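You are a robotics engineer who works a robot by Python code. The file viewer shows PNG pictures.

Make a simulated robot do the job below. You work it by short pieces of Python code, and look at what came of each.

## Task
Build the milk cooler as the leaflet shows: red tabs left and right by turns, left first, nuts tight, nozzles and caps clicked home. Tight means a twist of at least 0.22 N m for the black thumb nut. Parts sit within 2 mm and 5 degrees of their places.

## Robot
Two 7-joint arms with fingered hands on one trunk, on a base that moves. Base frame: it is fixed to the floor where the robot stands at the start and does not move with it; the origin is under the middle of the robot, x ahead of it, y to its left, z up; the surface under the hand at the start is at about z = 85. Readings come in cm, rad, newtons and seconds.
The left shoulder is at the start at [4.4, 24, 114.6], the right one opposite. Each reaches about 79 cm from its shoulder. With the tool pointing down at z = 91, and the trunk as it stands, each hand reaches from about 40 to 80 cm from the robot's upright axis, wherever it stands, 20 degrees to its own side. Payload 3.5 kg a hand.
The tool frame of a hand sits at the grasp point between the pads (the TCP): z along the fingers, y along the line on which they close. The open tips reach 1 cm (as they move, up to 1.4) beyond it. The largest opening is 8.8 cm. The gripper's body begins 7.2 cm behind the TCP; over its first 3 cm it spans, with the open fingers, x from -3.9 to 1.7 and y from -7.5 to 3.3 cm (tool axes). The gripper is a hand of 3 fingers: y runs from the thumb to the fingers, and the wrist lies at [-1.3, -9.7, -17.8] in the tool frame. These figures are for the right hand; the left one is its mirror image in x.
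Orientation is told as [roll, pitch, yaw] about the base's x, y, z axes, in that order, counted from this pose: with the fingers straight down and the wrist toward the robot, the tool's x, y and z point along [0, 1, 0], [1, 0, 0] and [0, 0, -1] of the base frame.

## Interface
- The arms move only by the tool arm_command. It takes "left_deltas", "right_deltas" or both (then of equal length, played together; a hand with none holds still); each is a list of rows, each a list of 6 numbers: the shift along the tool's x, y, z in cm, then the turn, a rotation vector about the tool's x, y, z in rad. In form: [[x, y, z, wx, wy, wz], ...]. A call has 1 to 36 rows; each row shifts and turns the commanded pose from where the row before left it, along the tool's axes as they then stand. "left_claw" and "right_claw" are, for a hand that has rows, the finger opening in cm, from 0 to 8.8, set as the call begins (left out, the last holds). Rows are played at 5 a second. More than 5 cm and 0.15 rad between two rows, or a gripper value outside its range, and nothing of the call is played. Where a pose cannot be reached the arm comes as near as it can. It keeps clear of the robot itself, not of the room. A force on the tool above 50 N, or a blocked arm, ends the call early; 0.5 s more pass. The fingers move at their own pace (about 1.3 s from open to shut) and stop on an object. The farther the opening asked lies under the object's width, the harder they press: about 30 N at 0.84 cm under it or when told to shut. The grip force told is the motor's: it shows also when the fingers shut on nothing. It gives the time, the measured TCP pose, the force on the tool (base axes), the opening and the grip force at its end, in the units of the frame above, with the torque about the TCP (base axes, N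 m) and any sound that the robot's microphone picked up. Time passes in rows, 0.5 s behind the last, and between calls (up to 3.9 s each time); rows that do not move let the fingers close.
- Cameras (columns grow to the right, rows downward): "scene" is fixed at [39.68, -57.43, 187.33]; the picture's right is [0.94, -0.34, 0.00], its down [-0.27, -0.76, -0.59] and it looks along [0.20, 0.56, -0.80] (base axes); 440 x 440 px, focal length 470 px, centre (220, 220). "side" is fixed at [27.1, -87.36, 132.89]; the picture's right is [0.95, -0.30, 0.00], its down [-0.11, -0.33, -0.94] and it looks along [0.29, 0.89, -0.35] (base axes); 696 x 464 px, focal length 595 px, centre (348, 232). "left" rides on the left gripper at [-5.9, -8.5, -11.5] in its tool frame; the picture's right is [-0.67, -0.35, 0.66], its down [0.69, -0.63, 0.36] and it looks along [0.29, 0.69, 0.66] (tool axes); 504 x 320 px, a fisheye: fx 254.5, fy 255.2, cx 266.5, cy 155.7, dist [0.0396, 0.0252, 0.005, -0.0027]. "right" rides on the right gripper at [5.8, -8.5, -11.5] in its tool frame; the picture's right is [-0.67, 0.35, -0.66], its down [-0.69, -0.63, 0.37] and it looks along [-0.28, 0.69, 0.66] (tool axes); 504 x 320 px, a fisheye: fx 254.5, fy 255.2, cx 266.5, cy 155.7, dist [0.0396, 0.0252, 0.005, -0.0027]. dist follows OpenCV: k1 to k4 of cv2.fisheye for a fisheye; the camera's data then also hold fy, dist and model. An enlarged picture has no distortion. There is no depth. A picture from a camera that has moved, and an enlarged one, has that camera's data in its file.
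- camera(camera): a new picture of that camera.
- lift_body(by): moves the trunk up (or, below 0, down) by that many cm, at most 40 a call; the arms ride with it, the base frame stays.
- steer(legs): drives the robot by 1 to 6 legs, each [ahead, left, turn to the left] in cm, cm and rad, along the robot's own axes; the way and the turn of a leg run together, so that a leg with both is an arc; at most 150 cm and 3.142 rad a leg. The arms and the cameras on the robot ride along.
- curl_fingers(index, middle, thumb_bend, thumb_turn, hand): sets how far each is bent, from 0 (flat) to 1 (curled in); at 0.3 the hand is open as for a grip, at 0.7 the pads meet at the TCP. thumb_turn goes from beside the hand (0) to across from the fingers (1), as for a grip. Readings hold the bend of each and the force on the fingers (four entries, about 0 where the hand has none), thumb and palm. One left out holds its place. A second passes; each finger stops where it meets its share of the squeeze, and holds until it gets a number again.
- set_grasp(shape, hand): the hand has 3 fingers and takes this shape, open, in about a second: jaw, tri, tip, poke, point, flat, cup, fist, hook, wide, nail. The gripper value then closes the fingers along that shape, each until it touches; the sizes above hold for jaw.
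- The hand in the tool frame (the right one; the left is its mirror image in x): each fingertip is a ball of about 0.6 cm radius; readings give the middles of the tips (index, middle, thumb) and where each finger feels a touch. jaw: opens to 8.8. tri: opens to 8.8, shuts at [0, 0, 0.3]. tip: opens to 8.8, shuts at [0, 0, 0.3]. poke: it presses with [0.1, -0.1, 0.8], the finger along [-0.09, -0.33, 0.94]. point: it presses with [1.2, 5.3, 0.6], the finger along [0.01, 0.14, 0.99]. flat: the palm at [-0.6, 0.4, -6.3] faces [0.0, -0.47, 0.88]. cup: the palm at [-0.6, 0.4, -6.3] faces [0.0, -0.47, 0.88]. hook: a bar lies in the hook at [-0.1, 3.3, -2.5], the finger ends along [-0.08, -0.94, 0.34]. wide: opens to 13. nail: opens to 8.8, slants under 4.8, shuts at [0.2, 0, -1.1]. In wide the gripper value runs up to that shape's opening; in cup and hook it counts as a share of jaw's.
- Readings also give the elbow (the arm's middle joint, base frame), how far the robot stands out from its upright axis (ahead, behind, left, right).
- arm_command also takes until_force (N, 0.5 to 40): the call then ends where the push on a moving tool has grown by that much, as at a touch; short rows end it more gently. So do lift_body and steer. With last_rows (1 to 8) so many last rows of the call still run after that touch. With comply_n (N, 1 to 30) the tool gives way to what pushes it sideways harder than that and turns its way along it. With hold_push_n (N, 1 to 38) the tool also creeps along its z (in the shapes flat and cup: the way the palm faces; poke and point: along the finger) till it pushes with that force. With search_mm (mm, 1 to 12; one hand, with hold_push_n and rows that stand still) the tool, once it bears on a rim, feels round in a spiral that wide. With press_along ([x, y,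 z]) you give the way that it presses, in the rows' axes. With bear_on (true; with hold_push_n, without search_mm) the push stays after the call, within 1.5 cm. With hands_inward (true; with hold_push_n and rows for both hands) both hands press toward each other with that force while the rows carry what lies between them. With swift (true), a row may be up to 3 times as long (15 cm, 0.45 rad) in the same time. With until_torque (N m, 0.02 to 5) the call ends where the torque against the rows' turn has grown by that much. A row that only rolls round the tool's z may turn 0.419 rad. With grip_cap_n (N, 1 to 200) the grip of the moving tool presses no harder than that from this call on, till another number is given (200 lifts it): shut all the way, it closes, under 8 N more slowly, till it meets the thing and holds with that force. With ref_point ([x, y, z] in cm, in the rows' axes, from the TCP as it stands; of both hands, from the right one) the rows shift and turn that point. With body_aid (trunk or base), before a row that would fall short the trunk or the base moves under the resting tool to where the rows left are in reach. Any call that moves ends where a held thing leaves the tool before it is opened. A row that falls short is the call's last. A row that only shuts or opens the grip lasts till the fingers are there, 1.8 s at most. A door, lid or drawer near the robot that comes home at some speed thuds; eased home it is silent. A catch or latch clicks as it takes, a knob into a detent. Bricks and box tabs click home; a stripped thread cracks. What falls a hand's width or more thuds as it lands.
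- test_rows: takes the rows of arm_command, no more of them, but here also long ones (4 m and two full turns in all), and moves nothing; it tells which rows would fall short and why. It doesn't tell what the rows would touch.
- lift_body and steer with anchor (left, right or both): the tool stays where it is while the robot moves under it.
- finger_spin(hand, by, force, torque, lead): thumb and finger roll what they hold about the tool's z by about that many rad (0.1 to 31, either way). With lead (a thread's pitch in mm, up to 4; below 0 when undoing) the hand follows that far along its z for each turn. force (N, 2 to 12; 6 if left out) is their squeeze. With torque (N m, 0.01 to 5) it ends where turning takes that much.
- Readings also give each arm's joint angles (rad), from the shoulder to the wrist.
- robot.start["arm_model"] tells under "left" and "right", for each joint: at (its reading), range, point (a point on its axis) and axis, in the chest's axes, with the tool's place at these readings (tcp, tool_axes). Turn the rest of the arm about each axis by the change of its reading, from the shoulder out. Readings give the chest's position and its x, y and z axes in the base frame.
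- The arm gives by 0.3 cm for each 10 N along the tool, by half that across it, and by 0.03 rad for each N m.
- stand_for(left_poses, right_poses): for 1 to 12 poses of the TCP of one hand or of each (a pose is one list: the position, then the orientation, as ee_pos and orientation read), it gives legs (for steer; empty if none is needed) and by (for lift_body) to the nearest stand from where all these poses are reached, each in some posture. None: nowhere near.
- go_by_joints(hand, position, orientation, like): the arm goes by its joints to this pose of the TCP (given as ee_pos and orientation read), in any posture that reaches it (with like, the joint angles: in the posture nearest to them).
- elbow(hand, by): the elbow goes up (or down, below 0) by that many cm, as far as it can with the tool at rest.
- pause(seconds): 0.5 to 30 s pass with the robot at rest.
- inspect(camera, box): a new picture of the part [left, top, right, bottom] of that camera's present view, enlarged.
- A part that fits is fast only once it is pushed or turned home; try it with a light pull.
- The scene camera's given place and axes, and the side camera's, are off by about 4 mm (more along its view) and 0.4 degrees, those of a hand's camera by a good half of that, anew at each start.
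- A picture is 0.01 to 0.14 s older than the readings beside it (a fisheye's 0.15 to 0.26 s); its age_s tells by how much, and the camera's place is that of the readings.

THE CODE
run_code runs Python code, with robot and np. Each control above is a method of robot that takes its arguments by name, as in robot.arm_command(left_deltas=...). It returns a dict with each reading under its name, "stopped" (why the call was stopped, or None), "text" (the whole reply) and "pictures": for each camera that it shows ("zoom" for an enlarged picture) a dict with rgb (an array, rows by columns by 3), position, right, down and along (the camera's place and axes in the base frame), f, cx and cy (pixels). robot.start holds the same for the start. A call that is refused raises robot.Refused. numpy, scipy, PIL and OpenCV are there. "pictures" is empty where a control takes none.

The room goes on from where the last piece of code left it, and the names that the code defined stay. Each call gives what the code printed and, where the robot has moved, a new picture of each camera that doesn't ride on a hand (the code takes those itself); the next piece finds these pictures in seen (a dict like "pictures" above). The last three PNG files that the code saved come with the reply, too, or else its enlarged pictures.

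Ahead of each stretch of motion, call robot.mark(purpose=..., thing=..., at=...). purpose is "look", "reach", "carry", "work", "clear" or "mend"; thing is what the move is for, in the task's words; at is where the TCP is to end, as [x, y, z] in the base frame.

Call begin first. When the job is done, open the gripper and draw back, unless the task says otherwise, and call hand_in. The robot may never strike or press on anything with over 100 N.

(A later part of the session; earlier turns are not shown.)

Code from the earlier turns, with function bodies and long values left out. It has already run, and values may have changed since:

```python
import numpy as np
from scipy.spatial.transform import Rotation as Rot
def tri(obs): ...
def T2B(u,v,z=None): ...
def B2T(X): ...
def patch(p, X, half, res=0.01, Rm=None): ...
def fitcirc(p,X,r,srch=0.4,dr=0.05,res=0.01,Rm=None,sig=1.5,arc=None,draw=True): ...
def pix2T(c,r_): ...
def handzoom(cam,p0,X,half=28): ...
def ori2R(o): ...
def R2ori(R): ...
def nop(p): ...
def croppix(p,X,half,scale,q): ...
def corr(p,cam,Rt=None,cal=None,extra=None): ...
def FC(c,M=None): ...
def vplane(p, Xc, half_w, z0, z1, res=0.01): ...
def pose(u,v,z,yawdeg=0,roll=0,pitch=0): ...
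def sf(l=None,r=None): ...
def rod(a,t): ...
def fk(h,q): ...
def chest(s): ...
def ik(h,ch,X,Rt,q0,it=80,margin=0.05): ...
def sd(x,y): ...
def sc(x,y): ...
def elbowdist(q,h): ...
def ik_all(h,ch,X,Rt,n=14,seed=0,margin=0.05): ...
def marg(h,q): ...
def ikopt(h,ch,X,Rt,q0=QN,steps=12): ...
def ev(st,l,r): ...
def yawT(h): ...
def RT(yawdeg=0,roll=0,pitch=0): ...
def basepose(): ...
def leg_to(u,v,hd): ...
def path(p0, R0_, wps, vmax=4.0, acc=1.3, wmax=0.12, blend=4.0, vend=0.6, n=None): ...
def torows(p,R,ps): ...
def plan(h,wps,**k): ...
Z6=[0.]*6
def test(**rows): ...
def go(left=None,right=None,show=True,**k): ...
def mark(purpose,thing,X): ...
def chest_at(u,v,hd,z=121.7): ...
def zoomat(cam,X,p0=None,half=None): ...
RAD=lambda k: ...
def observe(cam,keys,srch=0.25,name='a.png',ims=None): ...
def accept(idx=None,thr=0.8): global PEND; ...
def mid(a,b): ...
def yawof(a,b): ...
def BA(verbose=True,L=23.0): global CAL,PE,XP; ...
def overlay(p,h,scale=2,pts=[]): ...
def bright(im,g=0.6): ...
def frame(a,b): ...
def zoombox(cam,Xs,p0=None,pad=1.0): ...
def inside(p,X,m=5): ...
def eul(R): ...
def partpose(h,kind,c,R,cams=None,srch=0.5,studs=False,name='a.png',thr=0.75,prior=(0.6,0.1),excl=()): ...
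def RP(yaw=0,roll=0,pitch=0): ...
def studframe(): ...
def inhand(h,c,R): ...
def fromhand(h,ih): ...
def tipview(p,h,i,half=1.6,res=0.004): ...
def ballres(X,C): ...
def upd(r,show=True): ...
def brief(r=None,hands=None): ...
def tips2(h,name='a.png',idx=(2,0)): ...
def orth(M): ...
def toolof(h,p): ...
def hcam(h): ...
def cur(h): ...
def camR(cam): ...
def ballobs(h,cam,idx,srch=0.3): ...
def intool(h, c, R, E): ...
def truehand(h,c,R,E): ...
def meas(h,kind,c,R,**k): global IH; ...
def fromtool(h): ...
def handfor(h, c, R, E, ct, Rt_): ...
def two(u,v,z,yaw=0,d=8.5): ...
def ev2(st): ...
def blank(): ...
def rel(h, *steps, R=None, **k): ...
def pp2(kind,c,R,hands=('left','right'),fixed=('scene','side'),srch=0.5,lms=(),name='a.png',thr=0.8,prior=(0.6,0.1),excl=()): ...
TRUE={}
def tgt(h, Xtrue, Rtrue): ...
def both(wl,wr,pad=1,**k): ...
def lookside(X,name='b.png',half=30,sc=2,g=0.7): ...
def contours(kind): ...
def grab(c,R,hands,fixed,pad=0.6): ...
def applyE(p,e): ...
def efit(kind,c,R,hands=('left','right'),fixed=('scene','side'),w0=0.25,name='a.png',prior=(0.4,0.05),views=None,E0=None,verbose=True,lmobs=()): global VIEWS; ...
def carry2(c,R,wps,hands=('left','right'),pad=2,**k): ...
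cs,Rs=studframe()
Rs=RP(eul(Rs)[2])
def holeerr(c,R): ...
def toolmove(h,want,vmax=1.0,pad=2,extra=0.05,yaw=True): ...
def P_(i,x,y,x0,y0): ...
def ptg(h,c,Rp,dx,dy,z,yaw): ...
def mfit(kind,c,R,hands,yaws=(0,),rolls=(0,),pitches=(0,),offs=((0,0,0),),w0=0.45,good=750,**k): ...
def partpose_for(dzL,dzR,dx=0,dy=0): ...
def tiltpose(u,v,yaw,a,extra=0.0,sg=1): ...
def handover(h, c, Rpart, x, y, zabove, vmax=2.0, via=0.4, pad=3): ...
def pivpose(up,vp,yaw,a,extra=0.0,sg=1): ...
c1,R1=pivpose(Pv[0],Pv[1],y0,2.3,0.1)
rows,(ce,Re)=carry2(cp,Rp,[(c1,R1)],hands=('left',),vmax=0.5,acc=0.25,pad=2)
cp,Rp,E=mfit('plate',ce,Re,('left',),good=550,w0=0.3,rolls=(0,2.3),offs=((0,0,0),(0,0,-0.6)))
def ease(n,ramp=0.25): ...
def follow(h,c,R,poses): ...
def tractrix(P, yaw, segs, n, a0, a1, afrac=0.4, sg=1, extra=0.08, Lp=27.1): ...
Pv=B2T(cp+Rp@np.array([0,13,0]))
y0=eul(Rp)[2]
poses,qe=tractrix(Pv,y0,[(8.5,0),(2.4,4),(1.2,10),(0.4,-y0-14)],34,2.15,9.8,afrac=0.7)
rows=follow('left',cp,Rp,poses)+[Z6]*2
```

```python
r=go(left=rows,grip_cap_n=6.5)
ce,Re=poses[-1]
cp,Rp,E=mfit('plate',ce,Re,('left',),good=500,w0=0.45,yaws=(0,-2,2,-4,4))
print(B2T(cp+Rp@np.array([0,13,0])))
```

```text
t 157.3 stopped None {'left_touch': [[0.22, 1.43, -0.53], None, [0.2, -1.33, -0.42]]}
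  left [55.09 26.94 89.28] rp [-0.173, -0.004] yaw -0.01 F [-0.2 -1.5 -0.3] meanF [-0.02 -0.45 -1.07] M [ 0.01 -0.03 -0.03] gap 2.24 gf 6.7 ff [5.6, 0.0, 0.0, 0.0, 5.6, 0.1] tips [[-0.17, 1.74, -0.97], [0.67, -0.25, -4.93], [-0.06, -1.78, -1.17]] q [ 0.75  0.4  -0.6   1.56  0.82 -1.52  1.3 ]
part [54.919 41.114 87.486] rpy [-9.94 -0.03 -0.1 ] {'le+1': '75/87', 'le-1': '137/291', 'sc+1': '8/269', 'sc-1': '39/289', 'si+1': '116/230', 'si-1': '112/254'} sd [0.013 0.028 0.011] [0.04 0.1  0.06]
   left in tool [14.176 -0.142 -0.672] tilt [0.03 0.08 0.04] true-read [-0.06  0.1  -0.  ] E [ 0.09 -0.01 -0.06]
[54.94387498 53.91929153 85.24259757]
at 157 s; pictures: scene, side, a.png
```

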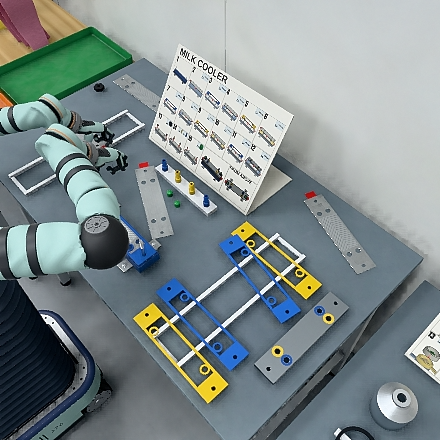

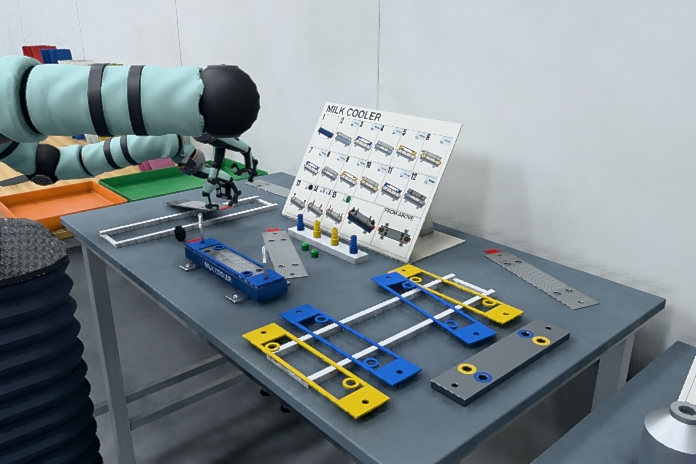

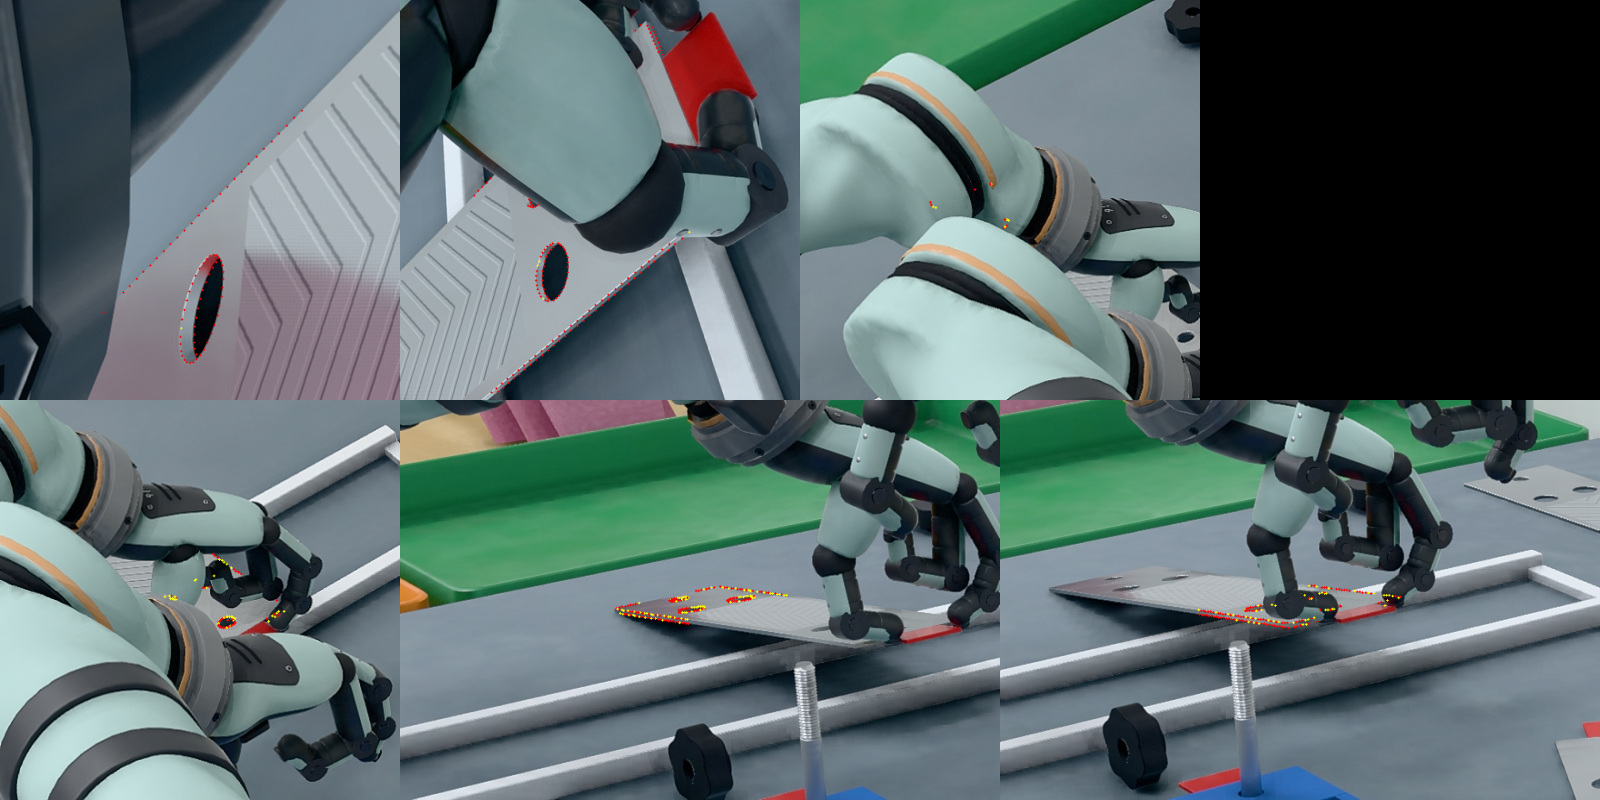

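```python
def railposes(u,vt0,a0,vt1,vr,n,sg=1,yaw=0):
    # drag the resting end from vt0 to vt1, then lower over the rail edge vr
    d=abs(vt1-vr);a1=np.degrees(np.arctan(1.2/d));L1=abs(vt1-vt0);L2=np.radians(a1)*19;out=[]
    for s in ease(n,0.35)*(L1+L2):
        if s<L1: f=s/L1;out.append(pivpose(u,vt0+(vt1-vt0)*f,yaw,a0+(a1-a0)*f**3,0.05,sg))
        else:
            a=a1*(1-(s-L1)/L2);R=RP(yaw,0,0)@Rot.from_euler('x',-a*sg,degrees=True).as_matrix()
            out.append((T2B(u,vr,86.25+0.03)+R@np.array([0,sg*(np.hypot(d,1.2)-13),0.2]),R))
    return out
poses=railposes(54.92,53.9,9.94,48.3,40.1,11)
print(B2T(poses[-1][0]))
rows=follow('left',cp,Rp,poses)+[Z6]
print(np.abs(np.array(rows)).max(0));t=test(left=rows)
r=go(left=rows)
if not r['stopped']:
    r=go(left=[Z6]*2,left_claw=3.6)
ce,Re=poses[-1]
cp,Rp,E=mfit('plate',ce,Re,('left',),good=500,w0=0.45,yaws=(0,-2,2,-4,4))
```

```text
[54.92       35.38733974 86.48      ]
[9.96416230e-01 2.76639514e-02 9.97572136e-01 1.90106732e-04
 5.28726740e-02 1.87780688e-03]
test: every row is in reach
t 159.0 stopped stopped in row 7 (left hand): the held thing left the tool; the commanded pose is now the measured one {}
  left [55.23 23.16 89.29] rp [-0.167, -0.007] yaw 0.45 F [-0.4  0.4 -0.9] meanF None M [ 0.02  0.01 -0.01] gap 0.81 gf 0.0 ff [0.0, 0.1, 0.1, 0.0, 0.0, 0.0] tips [[-0.25, 0.77, -1.16], [0.7, -0.3, -3.98], [-0.16, -1.27, -1.06]] q [ 0.79  0.3  -0.63  1.49  0.75 -1.55  1.35]
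part [54.95  35.229 86.552] rpy [ 0.34 -0.12  1.59] {'le+1': '35/105', 'le-1': '52/276', 'sc+1': '1/270', 'sc-1': '17/290', 'si+1': '77/262', 'si-1': '59/284'} sd [0.017 0.039 0.019] [0.09 0.14 0.07]
   left in tool [12.187  0.021  0.636] tilt [ 9.87 -0.04  1.19] true-read [-0.23  0.16 -0.09] E [-0.05  0.04 -0.01]
at 159 s; pictures: scene, side, a.png
```

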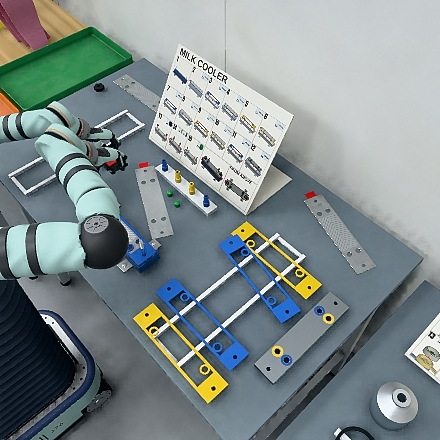

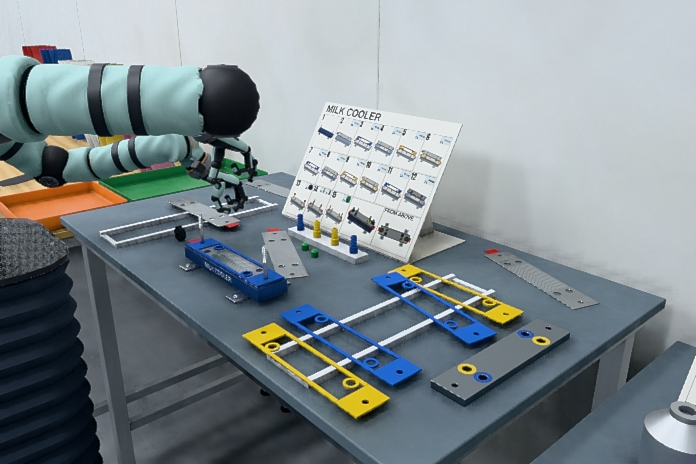

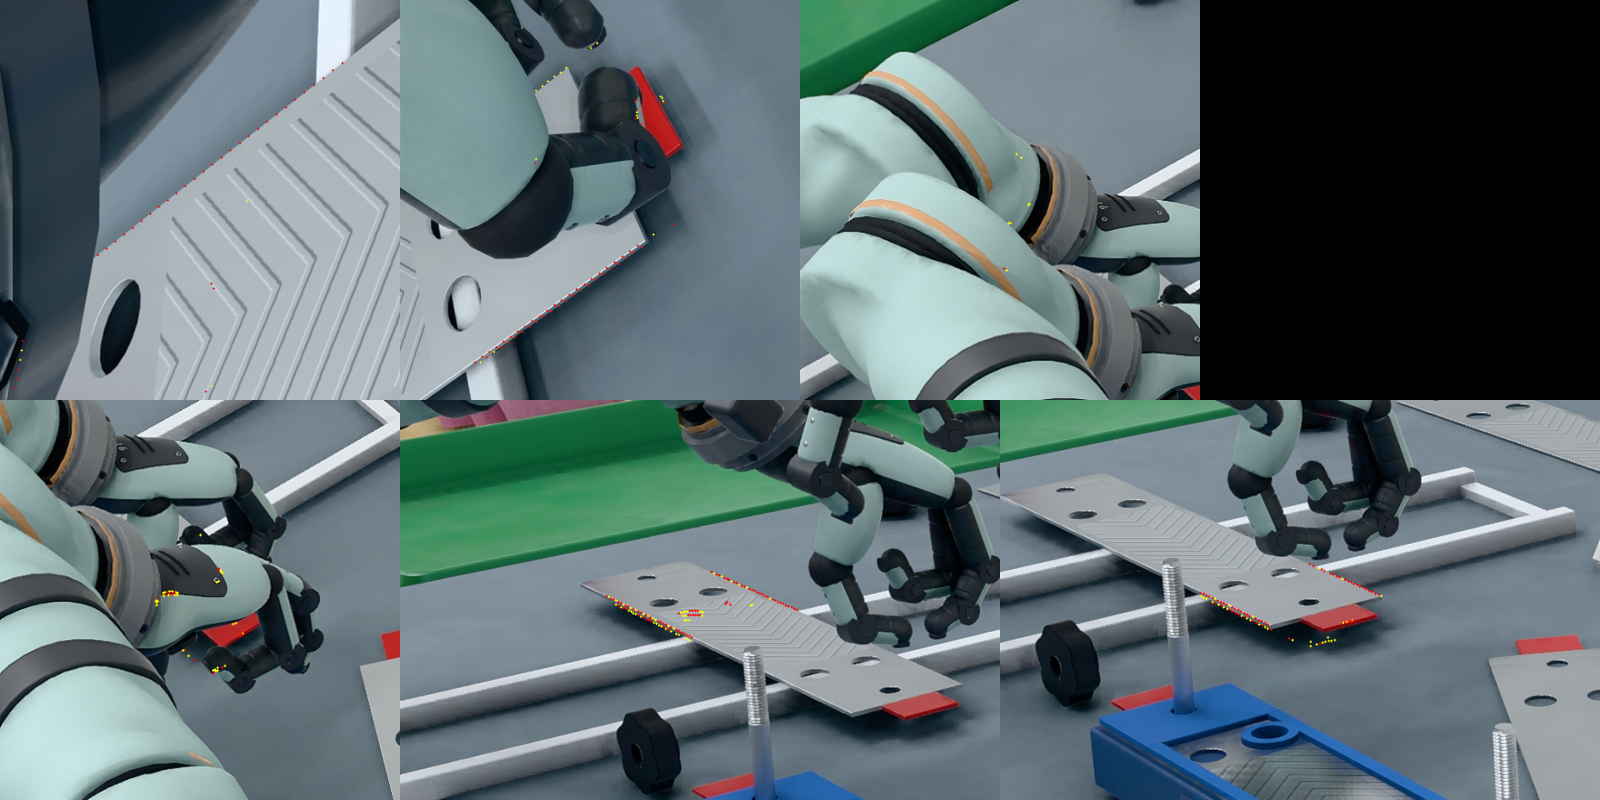

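```python
cp,Rp,E=mfit('plate',T2B(54.95,38,86.45),RP(0,0,0),('left',),good=500,w0=0.45,yaws=(0,1.5,-1.5),offs=((0,0,0),(0,0.7,0),(0,-0.7,0),(0,1.4,0),(0,-1.4,0)))
ACT=['left','right'];brief()
```

```text
part [55.029 38.282 86.458] rpy [ 0.02 -0.02  1.17] {'le+1': '66/85', 'le-1': '152/289', 'sc+1': '10/270', 'sc-1': '18/290', 'si+1': '135/262', 'si-1': '160/282'} sd [0.009 0.036 0.013] [0.05 0.1  0.05]
   left in tool [15.344  0.033  0.179] tilt [9.56 0.14 0.85] true-read [-0.16  0.02 -0.11] E [ 0.02 -0.08 -0.03]
t 159.0 stopped stopped in row 7 (left hand): the held thing left the tool; the commanded pose is now the measured one {}
  left [55.23 23.16 89.29] rp [-0.167, -0.007] yaw 0.45 F [-0.4  0.4 -0.9] meanF None M [ 0.02  0.01 -0.01] gap 0.81 gf 0.0 ff [0.0, 0.1, 0.1, 0.0, 0.0, 0.0] tips [[-0.25, 0.77, -1.16], [0.7, -0.3, -3.98], [-0.16, -1.27, -1.06]] q [ 0.79  0.3  -0.63  1.49  0.75 -1.55  1.35]
  right [ 46.23   6.11 101.48] rp [-0.001, -0.005] yaw -0.18 F [0.6 0.4 0.5] meanF None M [ 0.01 -0.01  0.  ] gap 5.79 gf 0.1 ff [0.0, 0.0, 0.1, 0.0, 0.0, 0.0] tips [[0.0, 3.49, -0.49], [-0.7, -0.31, -3.9], [0.0, -3.54, -0.6]] q [ 1.37  1.01 -1.27  2.12  1.36 -1.68  2.  ]
at 159 s; pictures: a.png
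```

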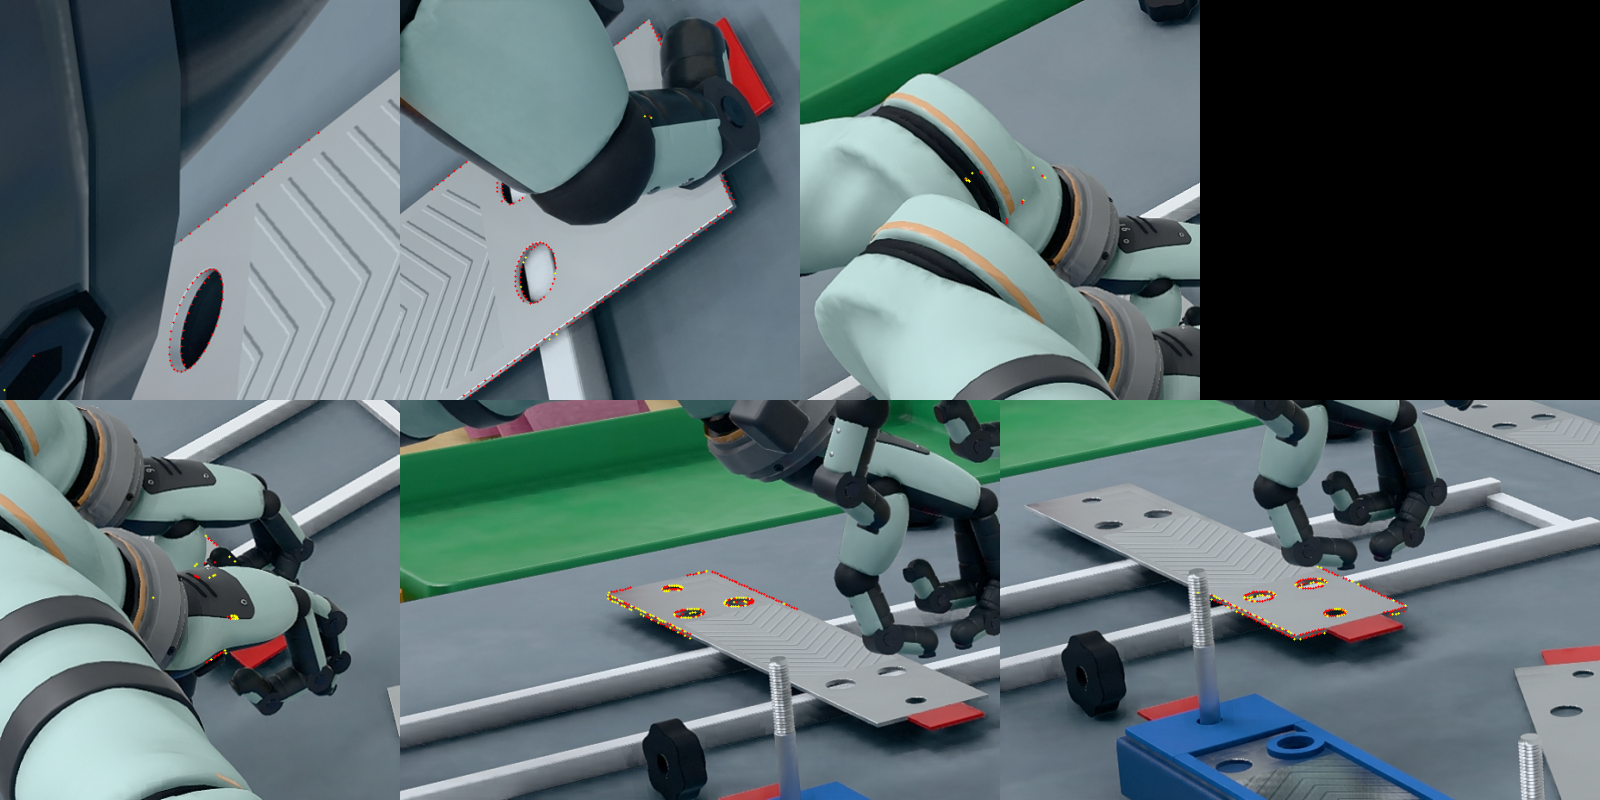

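```python
def hoverpose(h,c,Rpart,y,zabove):
    Rt_=RT(eul(Rpart)[2]);X=c+Rpart@np.array([0,y,0])+[0,0,zabove];return X,Rt_
XL,RL=hoverpose('left',cp,Rp,8.5,0.9);XR,RR=hoverpose('right',cp,Rp,-9.1,0.9)
mark('reach','plate',XR-[0,0,2.1])
wl=[(XL+T2B(0,-5,2.2),RL,3.0),(XL,RL)];wr=[(XR+T2B(-0.5,-3,6),RR,4.0),(XR,RR)]
rows=both(wl,wr,pad=2,vmax=3.0);print(len(rows['left']));test(**rows)
r=go(**rows,left_claw=5.7,right_claw=5.7,grip_cap_n=7)
cp,Rp,E=mfit('plate',cp,Rp,('left','right'),good=500,w0=0.35)
```

```text
15
test: every row is in reach
t 163.0 stopped None {}
  left [54.85 46.81 87.42] rp [-0.002, -0.003] yaw 1.14 F [1.1 0.2 0.7] meanF [0.13 0.16 0.04] M [-0.01 -0.01  0.  ] gap 5.69 gf 0.0 ff [0.1, 0.0, 0.0, 0.0, 0.0, 0.0] tips [[-0.04, 3.42, -0.52], [0.7, -0.3, -3.98], [0.03, -3.45, -0.52]] q [ 0.58  0.74 -0.47  1.6   0.92 -1.38  0.99]
  right [55.16 29.22 87.29] rp [0.0, 0.003] yaw 1.08 F [0.6 0.5 0.4] meanF [-0.04  0.01  0.  ] M [0.   0.   0.02] gap 5.73 gf 0.1 ff [0.0, 0.0, 0.0, 0.0, 0.1, 0.1] tips [[0.0, 3.43, -0.59], [-0.7, -0.31, -3.9], [0.0, -3.54, -0.6]] q [ 1.37  0.04 -1.38  0.91  1.04 -1.31  1.72]
part [55.047 38.31  86.447] rpy [-0.03 -0.02  1.09] {'le+1': '177/271', 'le-1': '133/169', 'ri+1': '203/238', 'ri-1': '170/274', 'sc+1': '8/270', 'sc-1': '116/290', 'si+1': '140/262', 'si-1': '175/282'} sd [0.007 0.019 0.009] [0.04 0.07 0.04]
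   left in tool [-8.675  0.13   0.875] tilt [ 0.11  0.03 -0.12] true-read [-0.12  0.17 -0.12] E [0.01 0.1  0.03]
   right in tool [9.092 0.169 0.935] tilt [-0.06 -0.21 -0.06] true-read [-0.09 -0.    0.09] E [-0.12  0.1   0.06]
at 163 s; pictures: scene, side, a.png
```

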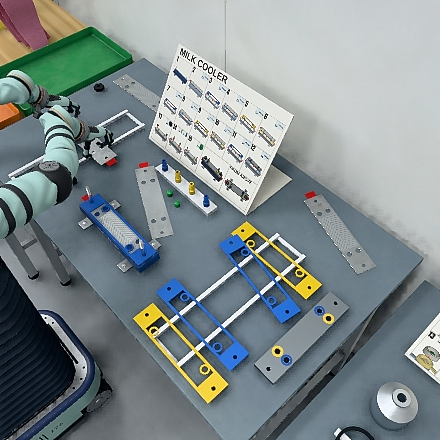

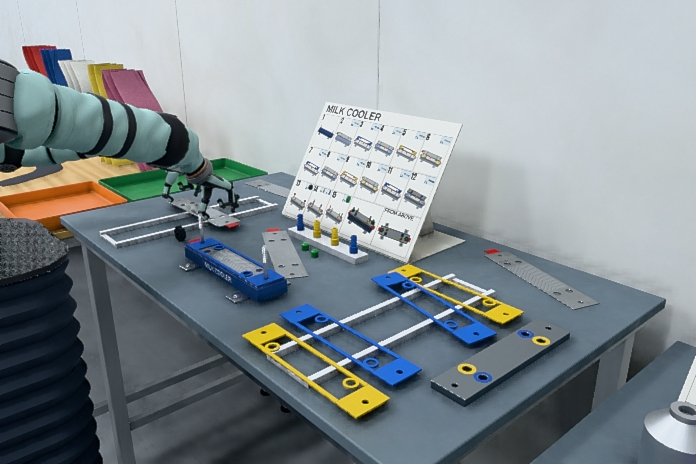

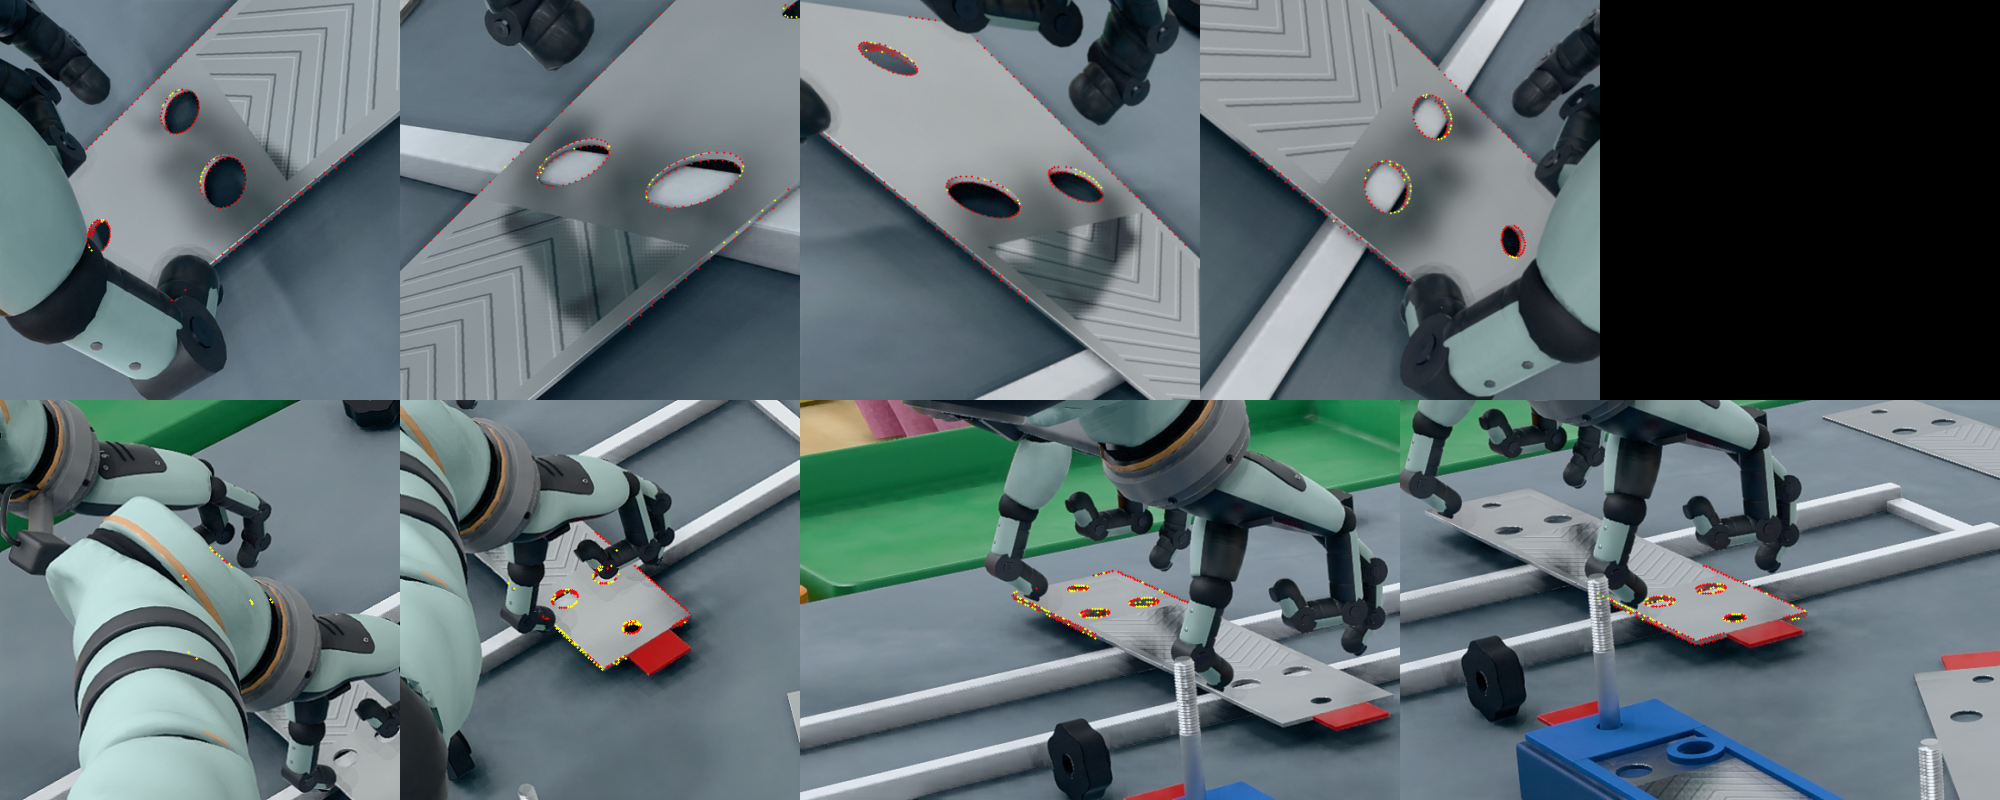

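```python
def pad2(a,b):
    n=max(len(a),len(b));return dict(left=a+[Z6]*(n-len(a)),right=b+[Z6]*(n-len(b)))
rl=toolmove('left',[-8.6,0.0,-1.12],vmax=1.2,pad=1,extra=0);rr=toolmove('right',[9.1,0.0,-1.12],vmax=1.2,pad=1,extra=0)
r=go(**pad2(rl,rr),left_claw=5.95,right_claw=5.95,until_force=4)
if not r['stopped']:
    dn=[[0,0,0.1,0,0,0],[0,0,0.12,0,0,0],Z6]
    r=go(left=dn,right=dn,left_claw=4.0,right_claw=4.0,grip_cap_n=7)
```

```text
t 164.2 stopped None {'right_touch': [[0.2, 3.69, 0.31], None, None]}
  left [54.96 46.83 85.31] rp [-0.002, -0.003] yaw 1.14 F [-0.2  0.6  0.2] meanF None M [-0.01 -0.03 -0.01] gap 5.89 gf 0.0 ff [0.0, 0.1, 0.0, 0.1, 0.0, 0.0] tips [[-0.04, 3.63, -0.42], [0.7, -0.3, -3.98], [0.04, -3.68, -0.46]] q [ 0.57  0.72 -0.48  1.54  0.88 -1.31  0.96]
  right [55.37 29.28 85.38] rp [0.0, 0.001] yaw 1.08 F [-0.6  0.1  0.8] meanF None M [ 0.    0.   -0.02] gap 5.93 gf 0.1 ff [0.5, 0.1, 0.0, 0.0, 0.1, 0.1] tips [[0.0, 3.58, -0.39], [-0.7, -0.31, -3.9], [-0.03, -3.64, -0.49]] q [ 1.34  0.   -1.39  0.82  1.01 -1.25  1.68]
t 166.0 stopped None {'left_touch': [[0.02, 3.16, -1.65], None, [0.03, -2.62, -1.31]], 'right_touch': [[0.01, 3.23, -1.73], None, [0.04, -2.5, -1.19]]}
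  left [54.91 46.82 85.17] rp [-0.002, -0.003] yaw 1.14 F [ 0.1 -0.   0.1] meanF None M [-0.   -0.03 -0.02] gap 5.44 gf 6.5 ff [1.1, 0.1, 0.0, 0.1, 1.1, 0.1] tips [[0.0, 2.61, -0.85], [0.71, -0.23, -4.94], [0.0, -2.8, -0.75]] q [ 0.57  0.72 -0.48  1.55  0.87 -1.31  0.96]
  right [55.39 29.17 85.23] rp [0.0, 0.003] yaw 1.08 F [ 1.2  0.8 -0.2] meanF None M [-0.01  0.02  0.  ] gap 5.49 gf 6.9 ff [1.1, 0.0, 0.0, 0.0, 1.3, 0.1] tips [[0.02, 2.75, -0.65], [-0.72, -0.35, -4.97], [0.11, -2.78, -0.71]] q [ 1.34  0.   -1.39  0.82  1.   -1.24  1.68]
at 166 s; pictures: scene, side
```

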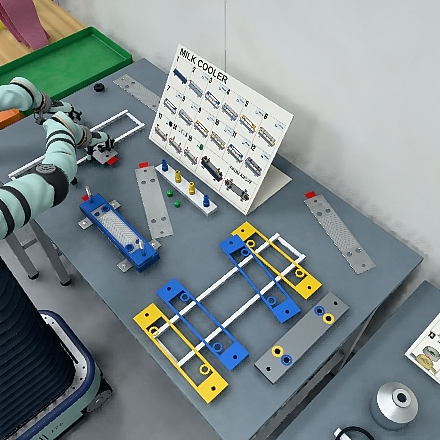

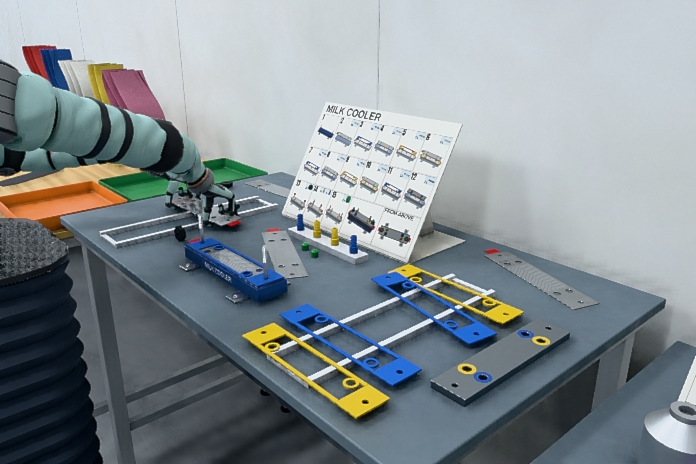

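```python
mark('carry','plate',cs+T2B(0,-9.1,0)-[0,0,5])
up=[Z6,[0,0,-0.3,0,0,0],[0,0,-0.6,0,0,0],[0,0,-0.45,0,0,0],[0,0,-0.15,0,0,0],Z6,Z6]
r=go(left=up,right=up,left_claw=2.9,right_claw=2.9,grip_cap_n=10)
cp,Rp,E=mfit('plate',cp+Rp@np.array([-0.2,0,2.4]),Rp@Rot.from_euler('y',3.8,degrees=True).as_matrix(),('left','right'),good=600,w0=0.35,pitches=(0,-3,3))
```

```text
t 167.9 stopped None {'left_touch': [[-0.04, 2.79, -1.68], [0.9, 2.24, -1.91], [-0.02, -3.02, -1.98]], 'right_touch': [[0.13, 2.79, -1.72], [-1.03, 2.21, -1.84], [0.02, -2.94, -2.01]]}
  left [54.92 46.8  86.63] rp [-0.002, -0.002] yaw 1.25 F [ 0.1  1.6 -0.6] meanF [-0.29  1.96 -1.63] M [0.03 0.05 0.04] gap 2.57 gf 1.1 ff [8.3, 7.3, 0.0, 0.0, 0.9, 0.0] tips [[-0.09, 1.95, -0.97], [0.74, -0.39, -4.64], [-0.07, -1.89, -1.21]] q [ 0.58  0.73 -0.48  1.57  0.9  -1.36  0.98]
  right [55.38 29.23 86.51] rp [0.0, 0.001] yaw 1.08 F [-0.3 -0.9 -1.3] meanF [ 0.45 -2.06 -1.11] M [-0.05 -0.02  0.  ] gap 2.52 gf 0.7 ff [7.0, 6.6, 0.0, 0.2, 2.7, 0.0] tips [[0.12, 2.01, -0.99], [-0.69, -0.26, -4.6], [0.09, -1.88, -1.25]] q [ 1.37  0.03 -1.4   0.87  1.05 -1.28  1.71]
part [54.839 38.229 88.716] rpy [-0.01  3.56  1.36] {'le+1': '141/271', 'le-1': '117/144', 'ri+1': '100/162', 'ri-1': '126/275', 'sc+1': '14/270', 'sc-1': '92/291', 'si+1': '99/257', 'si-1': '95/279'} sd [0.008 0.02  0.01 ] [0.04 0.08 0.04]
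   left in tool [-8.608 -0.163 -2.208] tilt [0.19 3.63 0.16] true-read [-0.09  0.03 -0.15] E [ 0.   -0.01 -0.02]
   right in tool [ 9.033 -0.142 -2.085] tilt [-0.07  3.37  0.11] true-read [-0.21 -0.03  0.11] E [-0.13  0.07  0.04]
at 168 s; pictures: scene, side, a.png
```

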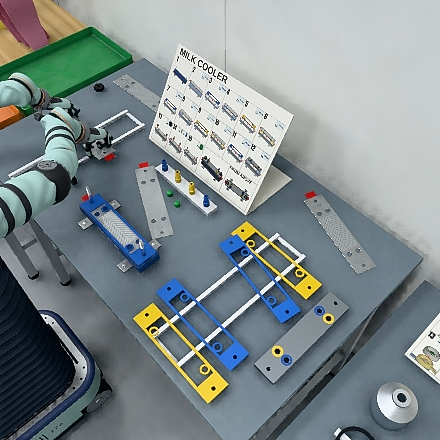

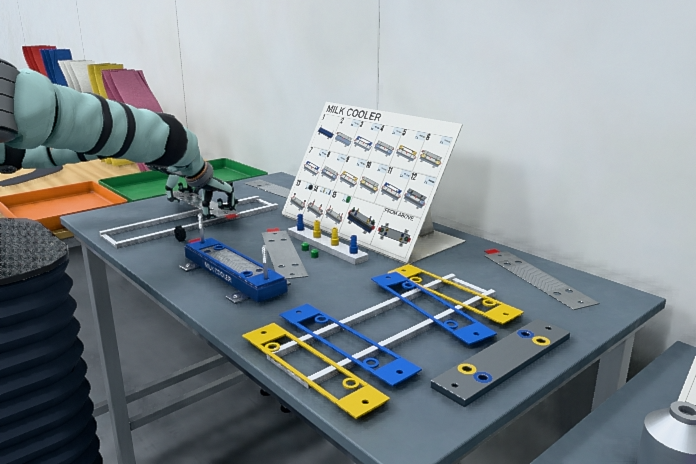

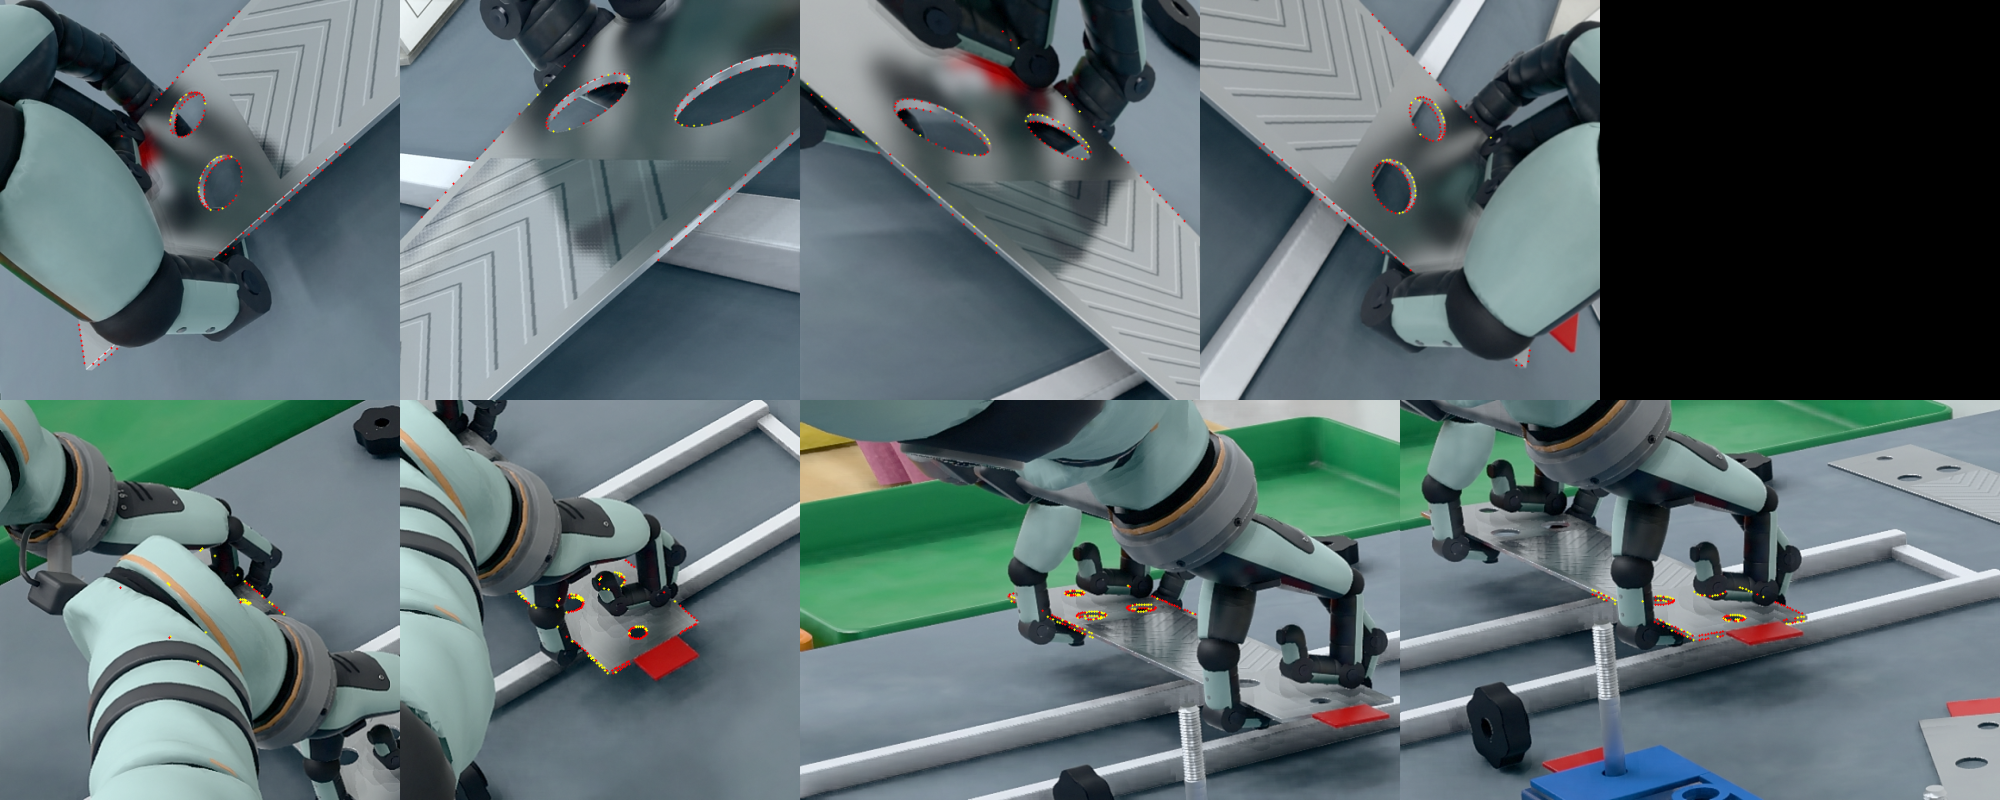

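```python
hov=cs+[0,0,0.9]
rows,(ce,Re)=carry2(cp,Rp,[(T2B(52,31,98.6),Rs,5.0),(cs+T2B(0.3,1.5,0)+[0,0,3.9],Rs,2.2),(hov,Rs)],vmax=2.6,acc=0.6,pad=3)
print(len(rows['right']));test(**rows)
r=go(**rows)
cp,Rp,E=mfit('plate',ce,Re,('left','right'),good=600,w0=0.35,pitches=(0,-3,3))
holeerr(cp,Rp)
```

```text
25
test: every row is in reach
t 173.9 stopped None {'left_touch': [[-0.01, 2.8, -1.72], [0.98, 2.47, -1.85], [0.14, -2.92, -2.1]], 'right_touch': [[0.16, 2.82, -1.77], [-0.96, 2.54, -1.97], [0.0, -2.96, -2.02]]}
  left [42.29 10.89 93.46] rp [0.001, -0.063] yaw -0.18 F [ 0.   0.9 -0.5] meanF [ 0.36  0.45 -1.06] M [0.05 0.01 0.03] gap 2.58 gf 0.5 ff [6.1, 5.2, 0.0, 0.0, 1.9, 0.0] tips [[-0.09, 1.95, -0.97], [0.85, -0.33, -4.02], [-0.12, -1.89, -1.0]] q [ 0.95  0.11 -1.01  1.72  0.92 -2.21  2.06]
  right [42.27 -6.88 93.73] rp [-0.002, -0.061] yaw -0.47 F [-0.1 -0.1 -1.2] meanF [-0.39 -0.58 -1.28] M [-0.04 -0.04 -0.02] gap 2.87 gf 0.7 ff [5.8, 5.5, 0.1, 0.1, 1.0, 0.0] tips [[0.09, 2.03, -1.04], [-0.68, -0.29, -4.14], [0.13, -2.15, -1.15]] q [ 1.03  1.38 -1.32  2.27  0.88 -1.26  1.84]
part [41.965  2.149 95.627] rpy [-0.79 -0.17  0.05] {'le+1': '134/271', 'le-1': '107/139', 'ri+1': '91/161', 'ri-1': '123/275', 'sc+1': '87/269', 'sc-1': '72/289', 'si+1': '109/262', 'si-1': '120/285'} sd [0.006 0.014 0.009] [0.04 0.08 0.04]
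   left in tool [-8.673 -0.129 -2.318] tilt [-0.75  3.52  0.33] true-read [-0.01 -0.07 -0.14] E [ 0.04  0.01 -0.02]
   right in tool [ 9.086 -0.206 -1.994] tilt [-0.7   3.38  0.36] true-read [-0.03 -0.06 -0.07] E [-0.09  0.05 -0.  ]
hole - stud {'SL': array([-0.11 ,  0.053,  0.698]), 'SR': array([-0.044,  0.049,  1.012])}
at 174 s; pictures: scene, side, a.png
```

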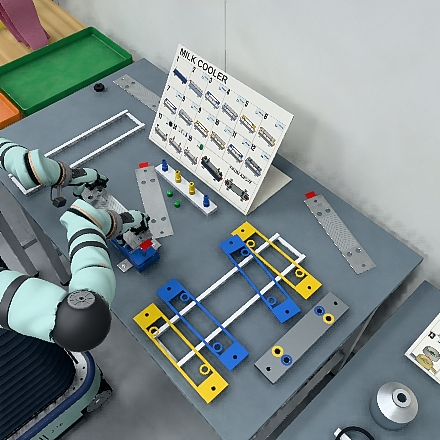

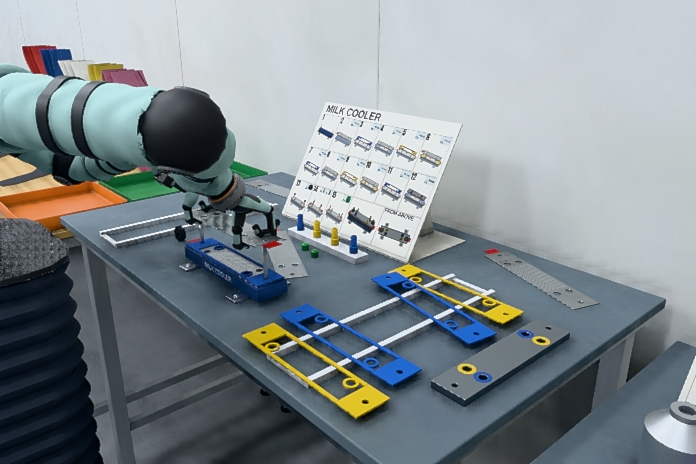

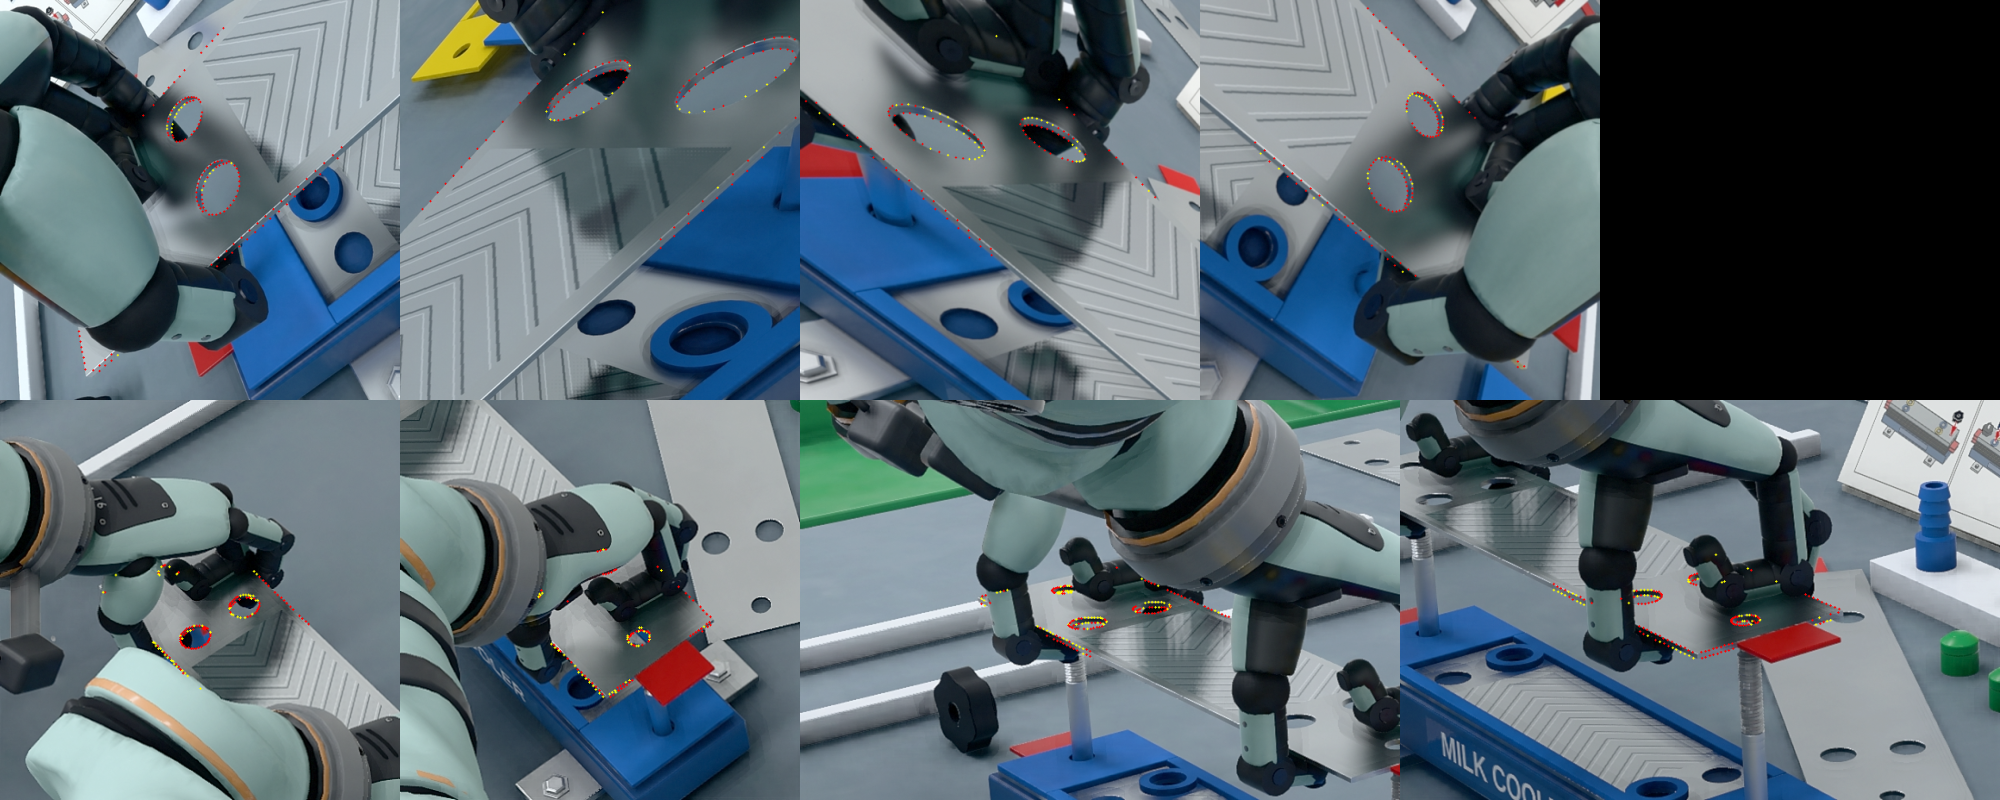

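```python
def halfway(c,R,f=0.6):
    d=(cs-c)*f;d[2]=0
    Rt_=Rot.from_rotvec(Rot.from_matrix(Rs@R.T).as_rotvec()*np.array([1,1,f])).as_matrix()@R
    return np.r_[(c+d)[:2],cs[2]],Rt_
c1,R1=halfway(cp,Rp)
rows,(ce,Re)=carry2(cp,Rp,[(c1+[0,0,0.55],R1,0.1),(c1-[0,0,0.9],R1)],vmax=0.35,acc=0.4,pad=2)
r=go(**rows,until_force=3.5)
cp,Rp,E=mfit('plate',ce,Re,('left','right'),good=600,w0=0.35,offs=((0,0,0),(0,0,0.6)))
holeerr(cp,Rp)
```

```text
t 176.0 stopped None {'left_touch': [[-0.01, 2.76, -1.73], [0.93, 2.5, -1.91], [0.03, -3.05, -2.11]], 'right_touch': [[0.07, 2.78, -1.71], [-1.03, 2.61, -1.82], [0.03, -2.97, -2.04]]}
  left [42.36 10.83 91.87] rp [0.019, -0.059] yaw -0.64 F [-0.7  3.1 -1.4] meanF [ 0.19  1.99 -0.87] M [0.04 0.01 0.04] gap 2.58 gf 0.7 ff [5.9, 5.0, 0.1, 0.1, 2.0, 0.1] tips [[-0.09, 1.95, -0.97], [0.85, -0.33, -4.02], [-0.12, -1.89, -1.0]] q [ 0.94  0.11 -1.04  1.69  0.88 -2.16  2.04]
  right [42.43 -6.84 91.78] rp [0.01, -0.059] yaw -0.41 F [-0.  -0.8 -1.5] meanF [-0.03 -1.92 -1.41] M [-0.01  0.   -0.03] gap 2.87 gf 0.7 ff [5.4, 5.0, 0.0, 0.1, 0.7, 0.0] tips [[0.09, 2.03, -1.04], [-0.68, -0.29, -4.14], [0.13, -2.15, -1.15]] q [ 0.98  1.35 -1.32  2.24  0.82 -1.23  1.85]
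part [42.016  2.191 93.942] rpy [ 0.06  0.11 -0.03] {'le+1': '132/271', 'le-1': '109/143', 'ri+1': '98/162', 'ri-1': '121/275', 'sc+1': '100/269', 'sc-1': '49/288', 'si+1': '97/263', 'si-1': '110/286'} sd [0.006 0.015 0.009] [0.05 0.08 0.04]
   left in tool [-8.623 -0.094 -2.327] tilt [-0.82  3.58  0.54] true-read [-0.02  0.02 -0.11] E [0.13 0.11 0.01]
   right in tool [ 9.027 -0.212 -1.988] tilt [-0.65  3.44  0.41] true-read [-0.16  0.03  0.07] E [-0.03  0.17  0.13]
hole - stud {'SL': array([-0.043,  0.097, -0.816]), 'SR': array([-0.008,  0.09 , -0.844])}
at 176 s; pictures: scene, side, a.png
```

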